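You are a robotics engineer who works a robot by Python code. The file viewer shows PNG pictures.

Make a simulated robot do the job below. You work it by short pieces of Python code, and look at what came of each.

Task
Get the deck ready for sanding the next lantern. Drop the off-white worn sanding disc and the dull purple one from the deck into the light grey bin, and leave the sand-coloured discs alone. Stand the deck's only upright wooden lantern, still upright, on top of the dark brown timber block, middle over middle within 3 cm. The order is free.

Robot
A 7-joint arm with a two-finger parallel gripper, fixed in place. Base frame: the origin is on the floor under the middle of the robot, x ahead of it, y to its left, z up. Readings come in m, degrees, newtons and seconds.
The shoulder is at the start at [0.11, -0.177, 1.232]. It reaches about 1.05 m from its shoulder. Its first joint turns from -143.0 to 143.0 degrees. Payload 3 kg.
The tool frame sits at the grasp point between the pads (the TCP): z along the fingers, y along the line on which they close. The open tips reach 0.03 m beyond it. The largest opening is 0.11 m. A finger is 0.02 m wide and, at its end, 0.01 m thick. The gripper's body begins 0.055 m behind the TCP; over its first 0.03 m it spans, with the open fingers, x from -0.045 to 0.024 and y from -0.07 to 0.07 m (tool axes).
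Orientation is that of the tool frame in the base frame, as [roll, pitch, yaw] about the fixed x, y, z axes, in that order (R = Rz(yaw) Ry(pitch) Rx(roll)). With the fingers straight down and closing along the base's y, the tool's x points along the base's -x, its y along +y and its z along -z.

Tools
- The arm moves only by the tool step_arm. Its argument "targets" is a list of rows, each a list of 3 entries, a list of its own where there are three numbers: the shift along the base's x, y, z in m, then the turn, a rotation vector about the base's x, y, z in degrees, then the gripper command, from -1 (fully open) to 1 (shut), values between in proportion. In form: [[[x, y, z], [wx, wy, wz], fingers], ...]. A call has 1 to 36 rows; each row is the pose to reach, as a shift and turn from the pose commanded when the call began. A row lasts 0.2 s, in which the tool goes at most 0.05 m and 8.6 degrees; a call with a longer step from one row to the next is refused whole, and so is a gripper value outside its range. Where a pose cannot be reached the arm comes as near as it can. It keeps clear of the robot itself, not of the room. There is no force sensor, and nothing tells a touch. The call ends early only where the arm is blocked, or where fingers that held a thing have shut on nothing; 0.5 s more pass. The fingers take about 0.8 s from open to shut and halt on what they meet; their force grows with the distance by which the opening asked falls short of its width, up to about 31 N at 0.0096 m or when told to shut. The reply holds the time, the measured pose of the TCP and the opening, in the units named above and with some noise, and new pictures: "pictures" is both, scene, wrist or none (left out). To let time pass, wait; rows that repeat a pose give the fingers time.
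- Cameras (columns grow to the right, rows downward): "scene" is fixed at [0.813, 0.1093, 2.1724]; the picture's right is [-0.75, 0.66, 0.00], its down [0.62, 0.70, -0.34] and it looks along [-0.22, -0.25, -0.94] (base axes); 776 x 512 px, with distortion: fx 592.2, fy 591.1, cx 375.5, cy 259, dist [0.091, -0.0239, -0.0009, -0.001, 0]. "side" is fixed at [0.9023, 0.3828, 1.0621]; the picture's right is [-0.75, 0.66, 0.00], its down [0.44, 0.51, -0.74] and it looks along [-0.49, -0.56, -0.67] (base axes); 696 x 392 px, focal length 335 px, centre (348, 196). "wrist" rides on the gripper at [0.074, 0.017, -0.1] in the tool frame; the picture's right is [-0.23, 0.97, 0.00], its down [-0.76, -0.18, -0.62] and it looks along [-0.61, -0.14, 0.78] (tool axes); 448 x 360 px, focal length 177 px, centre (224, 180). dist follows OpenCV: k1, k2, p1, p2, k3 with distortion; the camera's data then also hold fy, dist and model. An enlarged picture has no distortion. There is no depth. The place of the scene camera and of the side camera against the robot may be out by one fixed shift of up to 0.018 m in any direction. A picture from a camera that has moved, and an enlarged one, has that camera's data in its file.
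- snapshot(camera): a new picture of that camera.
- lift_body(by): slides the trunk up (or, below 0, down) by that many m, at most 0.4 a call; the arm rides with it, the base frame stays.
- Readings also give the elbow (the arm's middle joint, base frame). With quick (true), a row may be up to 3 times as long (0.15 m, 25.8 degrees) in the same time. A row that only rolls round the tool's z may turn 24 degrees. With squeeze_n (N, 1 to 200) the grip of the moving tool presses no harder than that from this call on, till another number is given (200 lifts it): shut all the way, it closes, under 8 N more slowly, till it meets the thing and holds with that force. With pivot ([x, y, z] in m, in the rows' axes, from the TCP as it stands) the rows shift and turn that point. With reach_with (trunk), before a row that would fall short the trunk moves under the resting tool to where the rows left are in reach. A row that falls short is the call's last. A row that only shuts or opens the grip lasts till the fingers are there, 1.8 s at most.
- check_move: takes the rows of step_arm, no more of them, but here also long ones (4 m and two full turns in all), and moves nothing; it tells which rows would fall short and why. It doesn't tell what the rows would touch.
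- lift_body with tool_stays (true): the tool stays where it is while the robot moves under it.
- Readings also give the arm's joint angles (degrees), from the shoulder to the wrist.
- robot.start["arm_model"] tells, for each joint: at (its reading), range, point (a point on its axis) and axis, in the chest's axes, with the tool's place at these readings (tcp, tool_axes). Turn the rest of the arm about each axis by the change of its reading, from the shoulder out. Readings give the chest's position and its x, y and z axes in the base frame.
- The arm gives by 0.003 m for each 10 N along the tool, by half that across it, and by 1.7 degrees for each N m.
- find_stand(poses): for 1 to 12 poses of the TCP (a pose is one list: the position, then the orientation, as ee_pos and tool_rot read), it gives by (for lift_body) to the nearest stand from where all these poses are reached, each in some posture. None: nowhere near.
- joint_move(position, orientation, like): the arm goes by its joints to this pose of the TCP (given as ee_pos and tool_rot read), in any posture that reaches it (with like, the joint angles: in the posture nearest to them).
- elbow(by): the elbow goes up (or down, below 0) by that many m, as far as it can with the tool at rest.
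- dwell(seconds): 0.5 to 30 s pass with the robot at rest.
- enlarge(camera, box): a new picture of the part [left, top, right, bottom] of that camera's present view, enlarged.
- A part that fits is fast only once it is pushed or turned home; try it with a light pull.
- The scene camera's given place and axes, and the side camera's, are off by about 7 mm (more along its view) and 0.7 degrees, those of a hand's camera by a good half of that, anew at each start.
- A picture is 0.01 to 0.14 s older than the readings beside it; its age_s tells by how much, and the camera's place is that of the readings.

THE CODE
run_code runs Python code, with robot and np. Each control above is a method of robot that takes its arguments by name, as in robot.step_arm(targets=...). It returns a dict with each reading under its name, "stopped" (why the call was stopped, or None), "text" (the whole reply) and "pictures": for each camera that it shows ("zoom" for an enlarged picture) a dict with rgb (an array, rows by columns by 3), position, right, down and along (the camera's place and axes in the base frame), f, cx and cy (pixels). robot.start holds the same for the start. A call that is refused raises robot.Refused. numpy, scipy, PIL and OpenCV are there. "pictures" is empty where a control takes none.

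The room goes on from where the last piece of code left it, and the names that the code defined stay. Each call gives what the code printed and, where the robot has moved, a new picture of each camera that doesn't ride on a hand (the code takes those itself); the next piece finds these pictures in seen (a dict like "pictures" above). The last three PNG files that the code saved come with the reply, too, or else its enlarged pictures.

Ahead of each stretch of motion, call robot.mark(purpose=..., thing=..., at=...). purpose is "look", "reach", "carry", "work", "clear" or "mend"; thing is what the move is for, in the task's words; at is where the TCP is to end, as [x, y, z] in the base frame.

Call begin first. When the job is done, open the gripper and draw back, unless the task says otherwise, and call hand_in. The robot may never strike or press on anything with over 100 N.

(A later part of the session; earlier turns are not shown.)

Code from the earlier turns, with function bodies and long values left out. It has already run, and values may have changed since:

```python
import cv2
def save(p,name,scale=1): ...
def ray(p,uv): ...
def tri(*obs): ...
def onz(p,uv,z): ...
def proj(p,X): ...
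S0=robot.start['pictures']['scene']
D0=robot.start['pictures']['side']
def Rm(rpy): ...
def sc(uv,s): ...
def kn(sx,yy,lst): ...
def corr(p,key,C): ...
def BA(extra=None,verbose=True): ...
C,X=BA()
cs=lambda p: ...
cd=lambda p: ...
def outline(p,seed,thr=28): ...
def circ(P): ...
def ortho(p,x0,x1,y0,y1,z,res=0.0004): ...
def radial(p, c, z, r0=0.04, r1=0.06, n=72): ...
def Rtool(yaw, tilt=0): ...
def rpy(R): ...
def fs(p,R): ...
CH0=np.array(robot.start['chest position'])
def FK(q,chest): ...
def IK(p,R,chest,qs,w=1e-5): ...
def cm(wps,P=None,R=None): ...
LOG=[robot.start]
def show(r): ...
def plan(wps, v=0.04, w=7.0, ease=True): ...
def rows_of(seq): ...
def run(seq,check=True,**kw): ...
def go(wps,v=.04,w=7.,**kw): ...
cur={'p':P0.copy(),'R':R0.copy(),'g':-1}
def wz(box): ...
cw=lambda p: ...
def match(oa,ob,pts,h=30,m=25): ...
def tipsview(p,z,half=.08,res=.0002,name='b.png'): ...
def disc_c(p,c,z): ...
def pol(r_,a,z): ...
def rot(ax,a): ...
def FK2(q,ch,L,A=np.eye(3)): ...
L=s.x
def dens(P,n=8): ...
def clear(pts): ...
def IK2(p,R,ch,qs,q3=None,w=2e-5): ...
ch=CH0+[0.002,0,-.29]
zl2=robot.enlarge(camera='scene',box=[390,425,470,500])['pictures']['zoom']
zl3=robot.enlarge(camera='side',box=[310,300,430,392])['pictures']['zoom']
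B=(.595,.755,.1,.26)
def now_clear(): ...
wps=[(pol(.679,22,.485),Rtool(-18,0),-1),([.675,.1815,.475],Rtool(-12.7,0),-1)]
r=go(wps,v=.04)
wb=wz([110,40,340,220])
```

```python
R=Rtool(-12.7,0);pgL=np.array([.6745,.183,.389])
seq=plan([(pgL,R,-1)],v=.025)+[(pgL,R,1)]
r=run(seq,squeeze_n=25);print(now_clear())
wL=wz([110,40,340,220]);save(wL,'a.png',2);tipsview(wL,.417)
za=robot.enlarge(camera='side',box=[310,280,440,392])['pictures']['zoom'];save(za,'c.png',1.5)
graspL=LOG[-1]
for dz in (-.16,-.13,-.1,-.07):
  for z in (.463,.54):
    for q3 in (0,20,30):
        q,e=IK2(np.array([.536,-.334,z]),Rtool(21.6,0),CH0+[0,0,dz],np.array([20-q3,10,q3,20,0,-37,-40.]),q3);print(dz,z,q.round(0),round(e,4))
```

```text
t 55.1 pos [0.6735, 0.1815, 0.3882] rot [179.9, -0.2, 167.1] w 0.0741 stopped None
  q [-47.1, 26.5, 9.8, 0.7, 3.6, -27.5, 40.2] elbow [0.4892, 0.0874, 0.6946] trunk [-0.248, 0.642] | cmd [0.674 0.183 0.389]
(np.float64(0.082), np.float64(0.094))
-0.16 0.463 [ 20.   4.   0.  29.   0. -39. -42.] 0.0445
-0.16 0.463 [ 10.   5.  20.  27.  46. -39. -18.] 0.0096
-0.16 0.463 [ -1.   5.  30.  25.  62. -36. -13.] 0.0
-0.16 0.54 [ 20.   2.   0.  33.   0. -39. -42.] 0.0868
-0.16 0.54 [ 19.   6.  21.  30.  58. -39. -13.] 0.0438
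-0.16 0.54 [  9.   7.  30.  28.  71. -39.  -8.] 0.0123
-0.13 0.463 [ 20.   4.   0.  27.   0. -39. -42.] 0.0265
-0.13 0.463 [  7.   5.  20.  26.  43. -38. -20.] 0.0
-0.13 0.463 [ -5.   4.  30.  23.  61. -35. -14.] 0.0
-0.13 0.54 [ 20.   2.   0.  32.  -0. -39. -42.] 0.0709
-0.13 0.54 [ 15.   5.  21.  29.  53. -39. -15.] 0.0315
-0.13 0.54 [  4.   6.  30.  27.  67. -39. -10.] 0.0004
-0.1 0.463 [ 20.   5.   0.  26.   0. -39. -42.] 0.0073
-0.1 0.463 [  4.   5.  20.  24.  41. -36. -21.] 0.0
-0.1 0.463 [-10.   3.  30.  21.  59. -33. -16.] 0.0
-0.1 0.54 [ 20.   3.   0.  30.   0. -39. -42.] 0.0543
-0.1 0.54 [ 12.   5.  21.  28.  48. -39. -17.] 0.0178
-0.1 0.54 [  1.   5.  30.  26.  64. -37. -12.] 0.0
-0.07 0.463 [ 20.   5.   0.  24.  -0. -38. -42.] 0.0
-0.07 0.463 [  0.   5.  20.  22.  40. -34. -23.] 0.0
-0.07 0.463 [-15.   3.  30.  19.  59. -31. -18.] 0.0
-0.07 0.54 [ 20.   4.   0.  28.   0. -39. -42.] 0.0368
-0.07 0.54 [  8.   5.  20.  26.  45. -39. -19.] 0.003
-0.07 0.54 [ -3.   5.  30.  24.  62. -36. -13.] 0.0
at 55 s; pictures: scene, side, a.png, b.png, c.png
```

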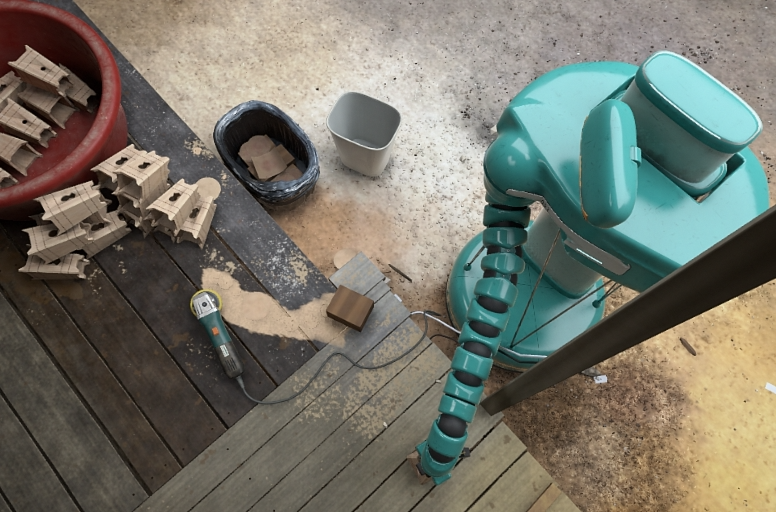

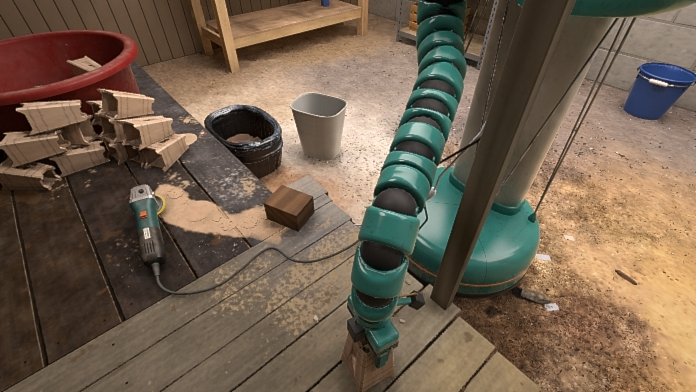

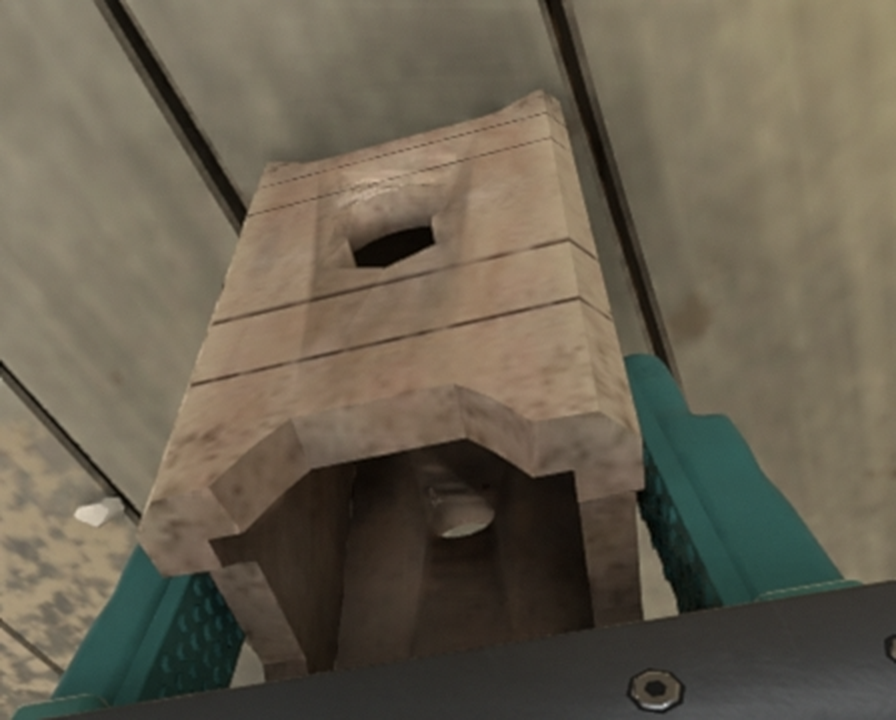

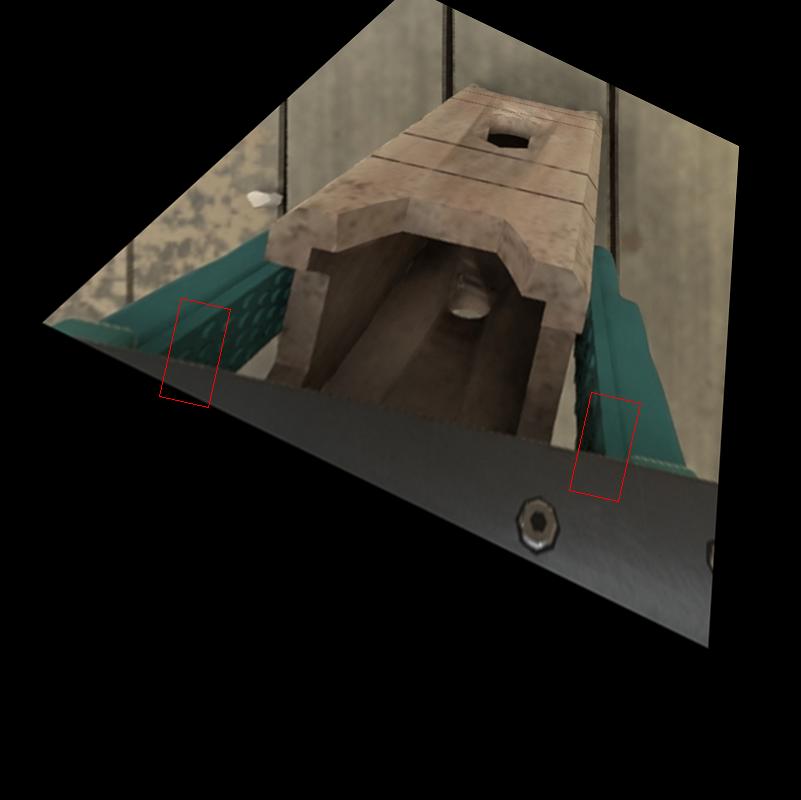

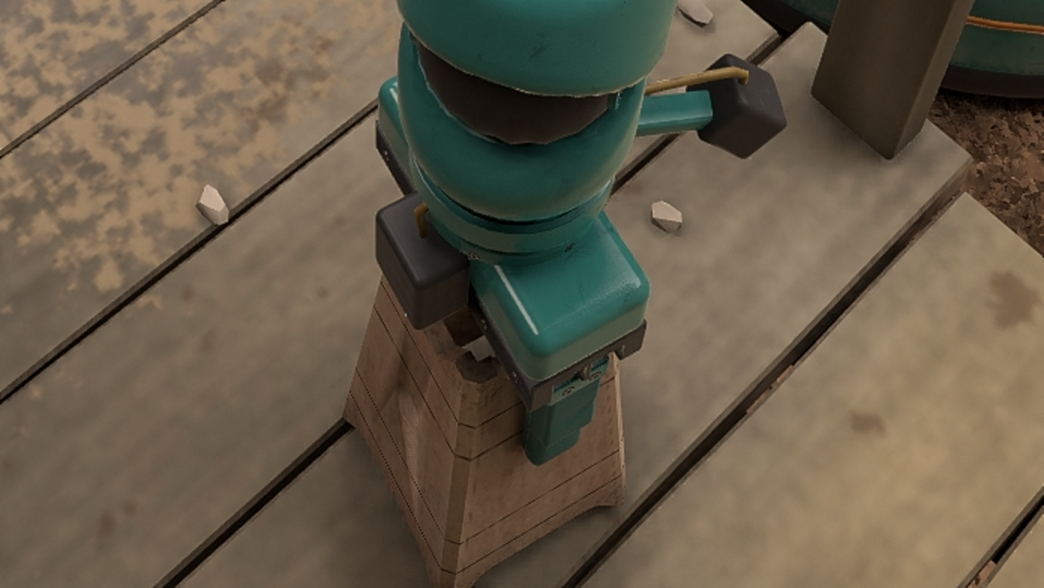

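```python
bc=np.mean([X[n] for n in('b1','b2','b3','b4')],0);e=(X['b4']-X['b1'])+(X['b3']-X['b2']);byaw=np.degrees(np.arctan2(e[1],e[0]));print(bc,byaw)
robot.mark(purpose='carry',thing='upright wooden lantern',at=[float(bc[0]),float(bc[1]),.461])
r=robot.lift_body(by=.21);cur['p']=cur['p']+[0,0,.21];show(r)
if r['width']>.068 and not r['stopped']:
    wps=[([.70,.05,.575],Rtool(-4,0),1),([.635,-.165,.53],Rtool(11,0),1),([.552,-.31,.503],Rtool(byaw-1,0),1),([bc[0],bc[1],.484],Rtool(byaw,0),1)]
    r=go(wps,v=.034);print(now_clear())
    wL2=wz([110,40,340,220]);save(wL2,'a.png',2)
    za=robot.enlarge(camera='side',box=[230,130,350,240])['pictures']['zoom'];save(za,'c.png',1.5)
    zb_=robot.enlarge(camera='scene',box=[305,255,395,340])['pictures']['zoom'];save(zb_,'b.png',1.3)
```

```text
[ 0.536 -0.334  0.322] 21.82814279562718
t 58.0 pos [0.6748, 0.1815, 0.597] rot [179.8, -0.1, 167.1] w 0.0741 stopped None
  q [-47.1, 26.5, 9.8, 0.7, 3.7, -27.5, 40.2] elbow [0.4862, 0.0844, 0.9035] trunk [-0.458, 0.432] | cmd [0.674 0.183 0.599]
t 62.7 pos [0.5346, -0.3357, 0.4832] rot [179.9, -0.1, -158.3] w 0.0741 stopped None
  q [-9.9, 3.4, 30.9, 21.3, 61.1, -32.7, -16.0] elbow [0.3181, -0.3559, 0.7456] trunk [-0.458, 0.432] | cmd [ 0.536 -0.334  0.484]
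(np.float64(0.408), np.float64(0.415))
at 63 s; pictures: scene, side, a.png, c.png, b.png
```

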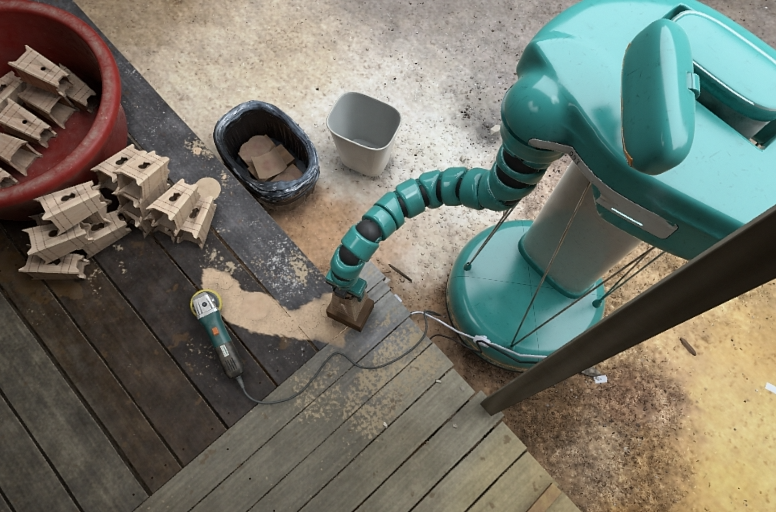

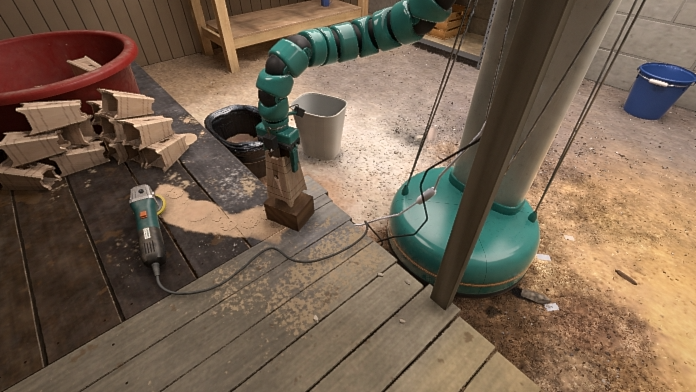

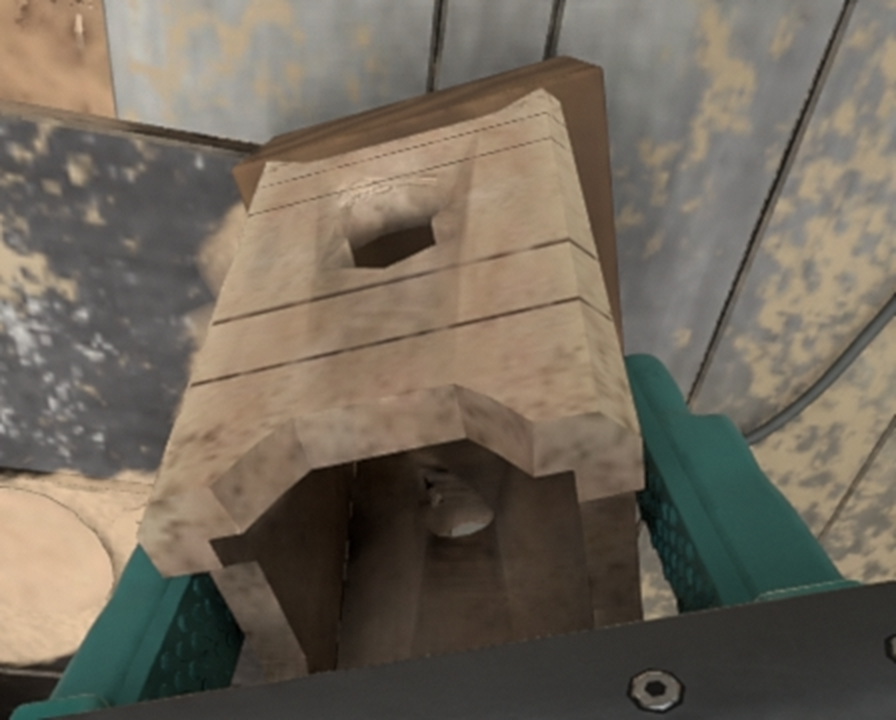

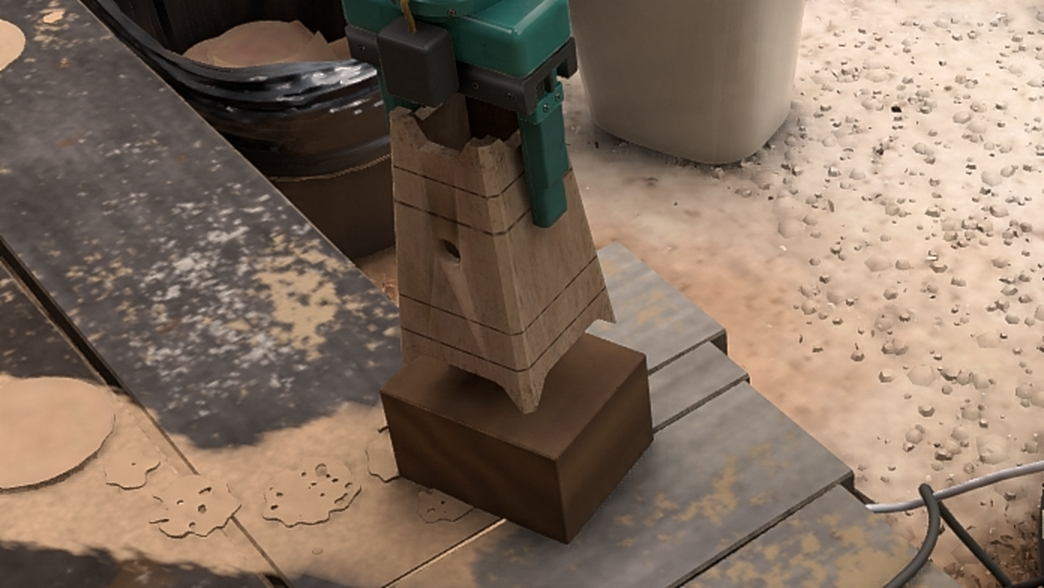

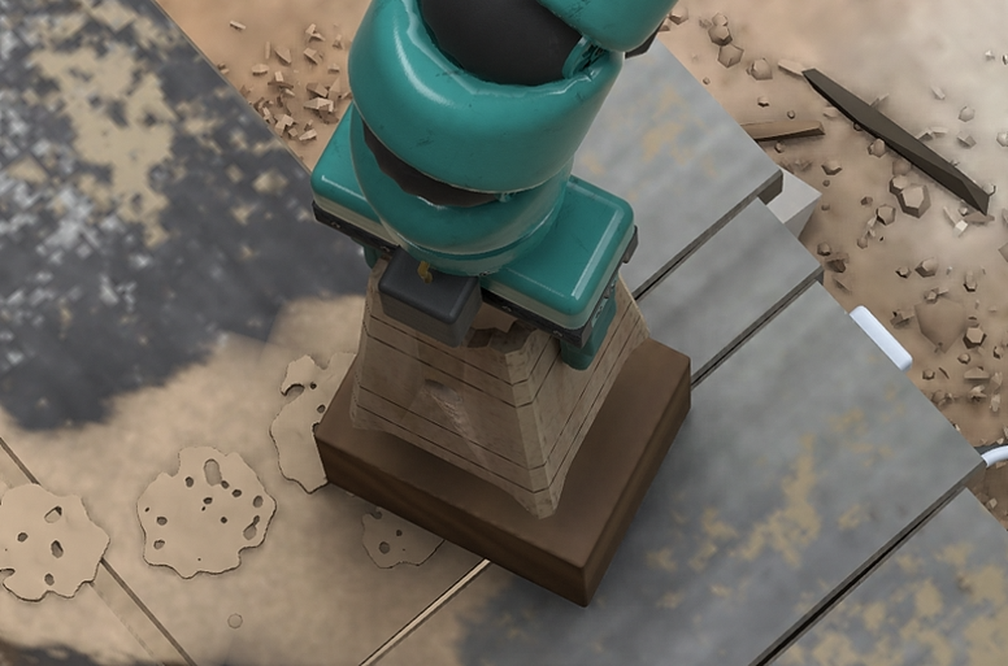

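```python
np.set_printoptions(precision=4)
Rb=rot([0,0,1],byaw);loc=lambda p:Rb.T@(p-bc)
for n,a,b in [('++',(545,516),(528,411)),('+-',(352,424),(403,363)),('-+',(650,338),(615,320)),('b3',(585,568),(557,460)),('b4',(314,428),(380,391)),('b2',(690,357),(645,354))]:
    p,e=tri((cs(zb_),sc(a,1.3)),(cd(za),sc(b,1.5)));print(n,loc(p),e)
for uv in[(233,168),(603,67)]: print('blk',loc(onz(cw(wL2),sc(uv,2),bc[2])))
zf=.4832-(.3882-.2495)
for uv in[(266,162),(543,89),(558,99)]: print('foot',loc(onz(cw(wL2),sc(uv,2),zf)))
print(loc(np.array(LOG[-1]['ee_pos'])))
```

```text
++ [0.0425 0.0416 0.0241] [0.0002, 0.0002]
+- [ 0.0432 -0.0454  0.0246] [0.0003, 0.0003]
-+ [-0.0419  0.0467  0.028 ] [0.0, 0.0]
b3 [0.0496 0.0628 0.0008] [0.0, 0.0]
b4 [ 0.0464 -0.0644 -0.0033] [0.0004, 0.0004]
b2 [-0.0487  0.0612  0.001 ] [0.0001, 0.0001]
blk [-0.0494 -0.0605  0.    ]
blk [-0.0493  0.0628  0.    ]
foot [-0.0506 -0.0435  0.0221]
foot [-0.05    0.0415  0.0221]
foot [-0.0466  0.0455  0.0221]
[-0.0023 -0.001   0.1608]
at 63 s; pictures: none, as the robot has not moved
```

```python
p0=cur['p'].copy();R=cur['R'];d=Rb@[.003,.0015,0]
seq=[(p0+.6*d+[0,0,-.006],R,1),(p0+d+[0,0,-.014],R,1),(p0+d+[0,0,-.020],R,1),(p0+d+[0,0,-.024],R,1)]
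r=run(seq)
wL2=wz([110,40,340,220]);save(wL2,'a.png',2)
za=robot.enlarge(camera='side',box=[250,165,330,235])['pictures']['zoom'];save(za,'c.png',1.5)
zb_=robot.enlarge(camera='scene',box=[305,255,395,340])['pictures']['zoom'];save(zb_,'b.png',1.3)
```

```text
t 63.7 pos [0.539, -0.3336, 0.4631] rot [-179.8, 0.1, -158.5] w 0.0741 stopped None
  q [-12.8, 3.3, 29.9, 20.1, 58.4, -31.6, -17.3] elbow [0.3192, -0.3496, 0.7314] trunk [-0.458, 0.432] | cmd [ 0.5386 -0.3315  0.46  ]
at 66 s; pictures: scene, side, a.png, c.png, b.png
```

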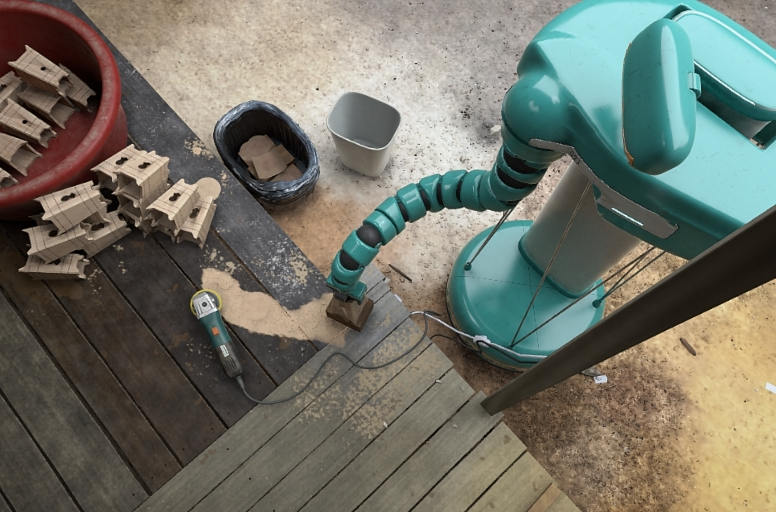

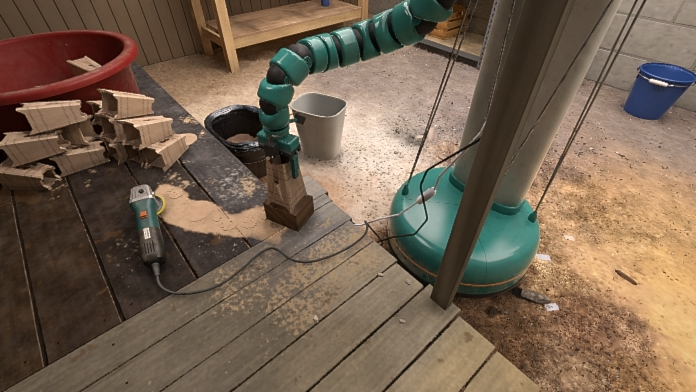

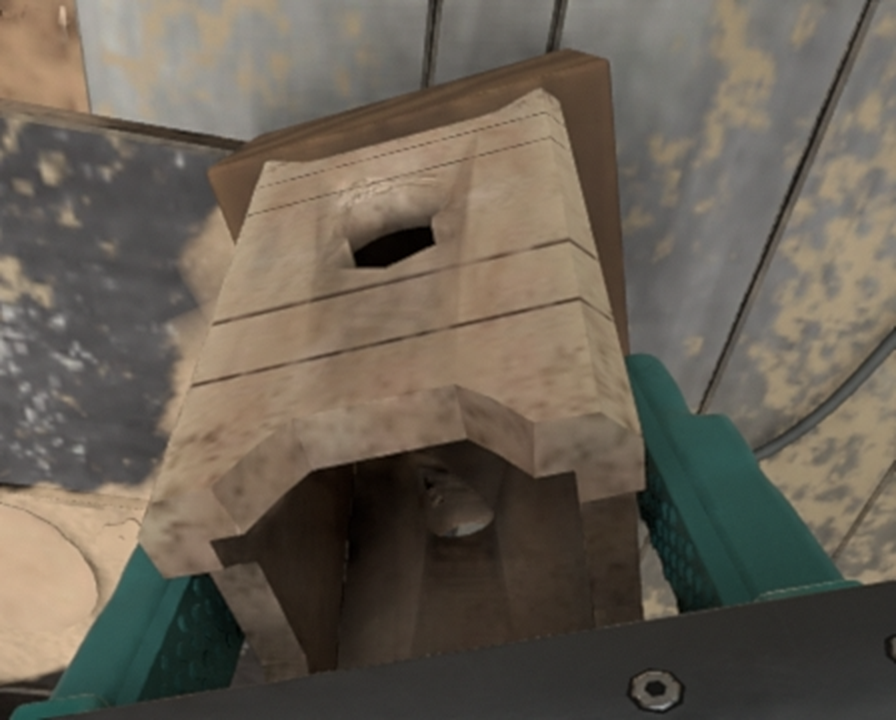

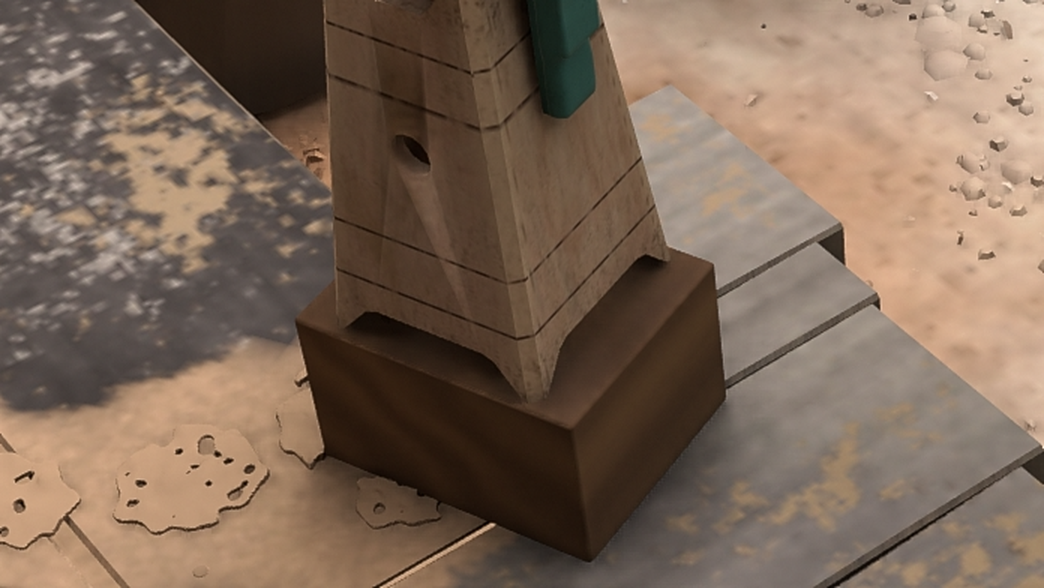

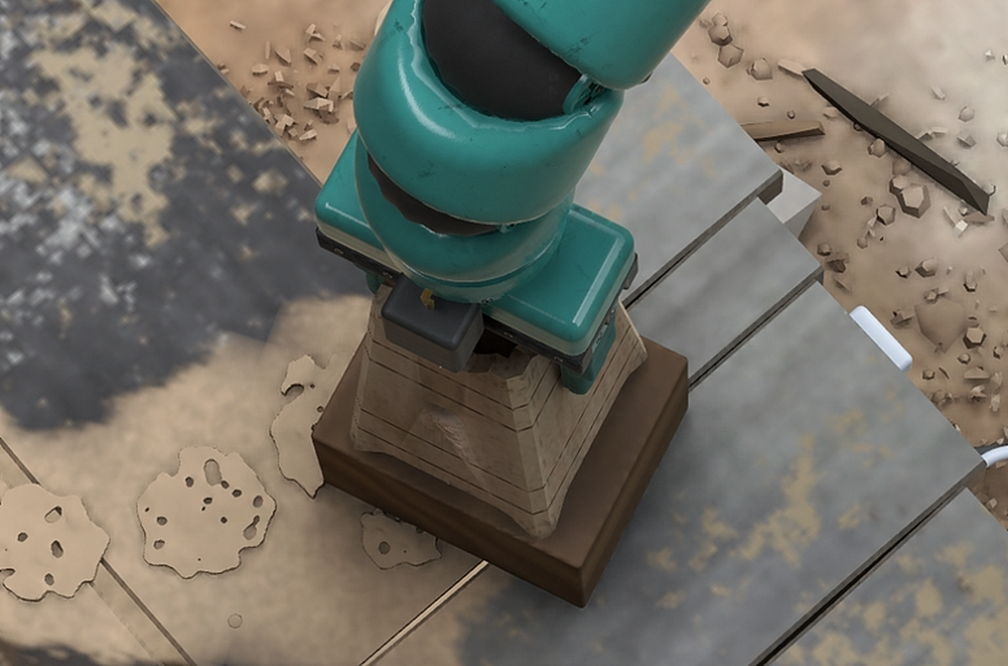

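```python
p0=cur['p'].copy();R=cur['R']
robot.mark(purpose='clear',thing='upright wooden lantern',at=[float(a) for a in p0+[0,0,.18]])
r=run([(p0,R,-1)],check=False)
if r['width']>.105:
    r=robot.lift_body(by=.18);cur['p']=p0+[0,0,.18];show(r)
za=robot.enlarge(camera='side',box=[235,135,345,240])['pictures']['zoom'];save(za,'c.png',1.5)
zb_=robot.enlarge(camera='scene',box=[305,255,395,340])['pictures']['zoom'];save(zb_,'b.png',1.3)
sn=robot.snapshot(camera='scene')['pictures']['scene'];dn=robot.snapshot(camera='side')['pictures']['side']
def df(a,b):
    a=cv2.GaussianBlur(a,(0,0),1).astype(float);b=cv2.GaussianBlur(b,(0,0),1).astype(float);return np.clip(np.abs(a-b*np.median(a/(b+1e-3)))*4,0,255).astype(np.uint8)
save(np.vstack([df(S0['rgb'],sn['rgb']),np.pad(df(D0['rgb'],dn['rgb']),((0,0),(0,80),(0,0)))]),'a.png')
```

```text
t 67.6 pos [0.5387, -0.3332, 0.4592] rot [179.7, -0.3, -158.4] w 0.11 stopped None
  q [-13.1, 3.4, 29.6, 19.7, 58.1, -31.6, -18.0] elbow [0.3223, -0.3441, 0.7316] trunk [-0.458, 0.432] | cmd [ 0.5386 -0.3315  0.46  ]
t 70.8 pos [0.5376, -0.3348, 0.6376] rot [179.7, -0.2, -158.4] w 0.11 stopped None
  q [-11.7, 3.5, 28.8, 20.0, 56.6, -31.8, -18.3] elbow [0.3216, -0.3467, 0.9082] trunk [-0.638, 0.252] | cmd [ 0.5386 -0.3315  0.64  ]
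at 71 s; pictures: scene, side, c.png, b.png, a.png
```

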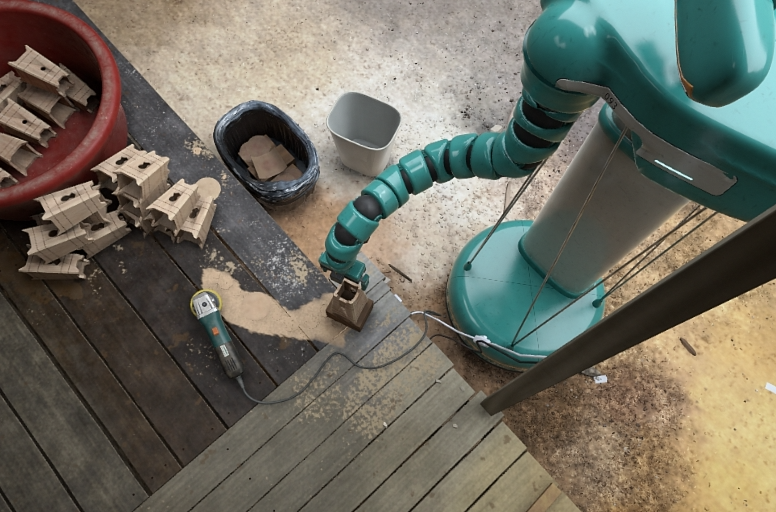

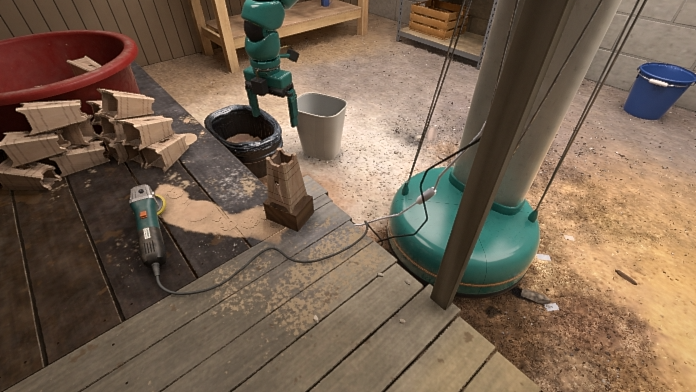

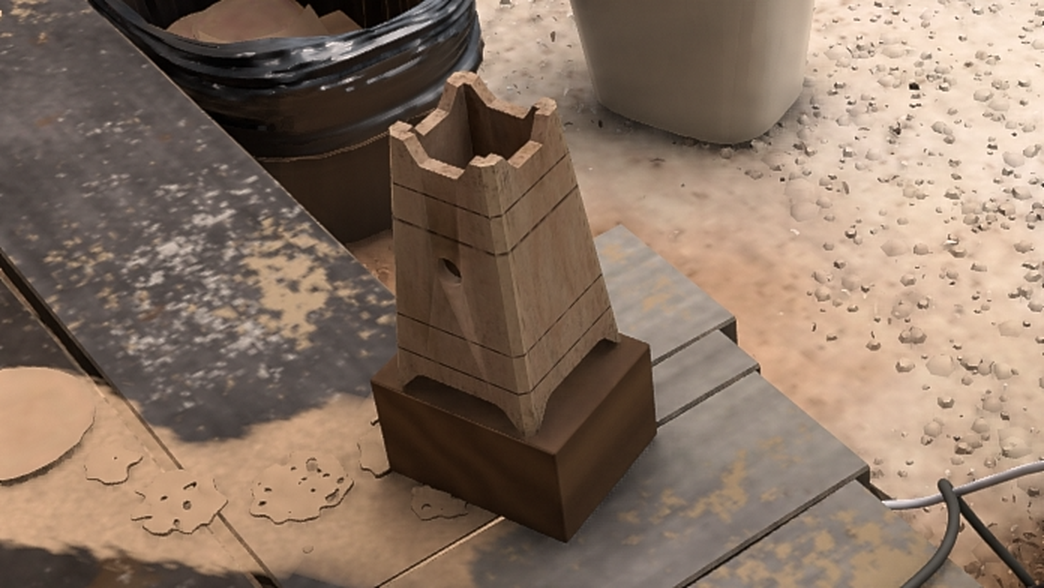

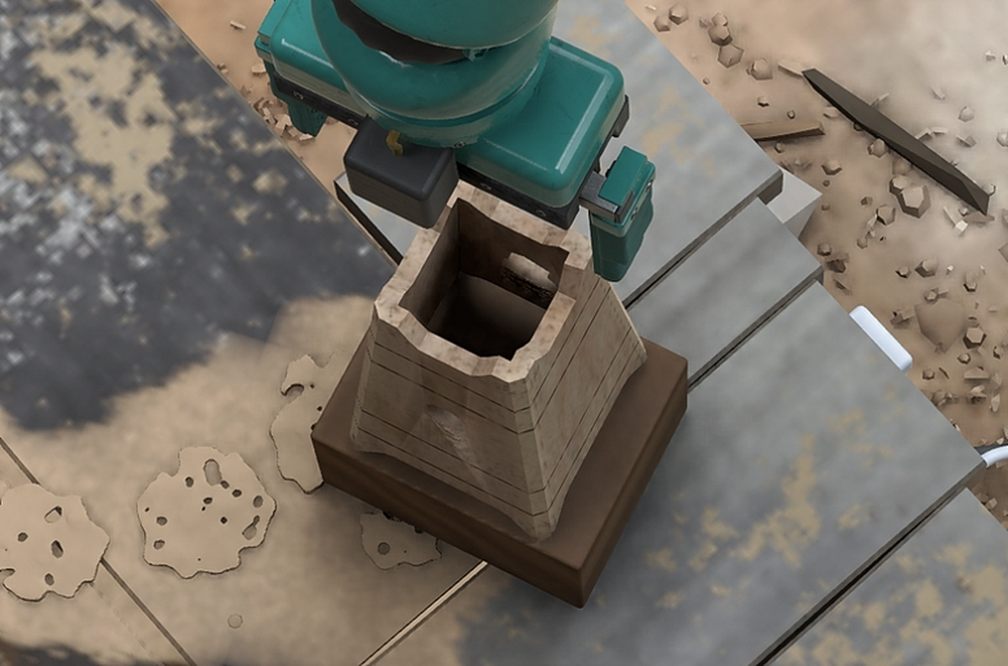

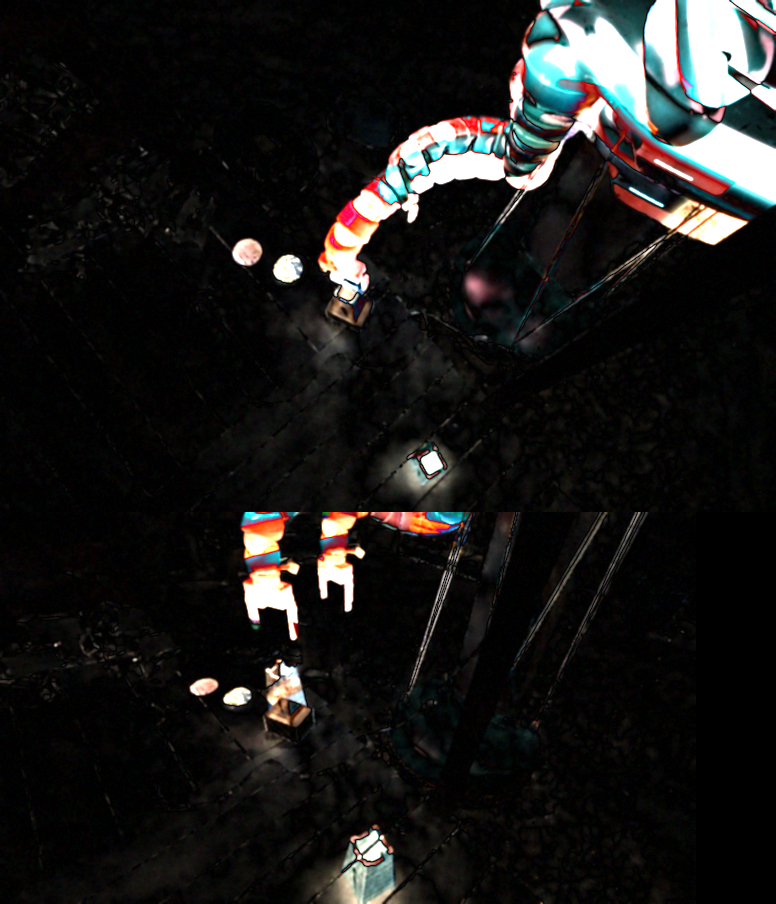

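```python
T=[tri((cs(zb_),sc(a,1.3)),(cd(za),sc(b,1.5)))[0] for a,b in [((388,308),(401,129)),((456,190),(462,78)),((577,248),(545,104)),((513,370),(487,161))]]
print([loc(t) for t in T]);c=np.mean(T,0)
b=(onz(cs(zb_),sc((311,429),1.3),bc[2])+onz(cs(zb_),sc((687,359),1.3),bc[2]))/2
print(c,b,np.linalg.norm((c-b)[:2]),np.linalg.norm((bc-b)[:2]))
```

```text
[array([ 0.028 , -0.0254,  0.1737]), array([-0.0244, -0.0249,  0.1725]), array([-0.0243,  0.0267,  0.1728]), array([0.0284, 0.0272, 0.1721])]
[ 0.5378 -0.3324  0.4952] [ 0.537  -0.3358  0.3224] 0.0035182363729459125 0.0019992182771046475
at 71 s; pictures: none, as the robot has not moved
```

Request:
hand_in()

```text
Handed in.
```

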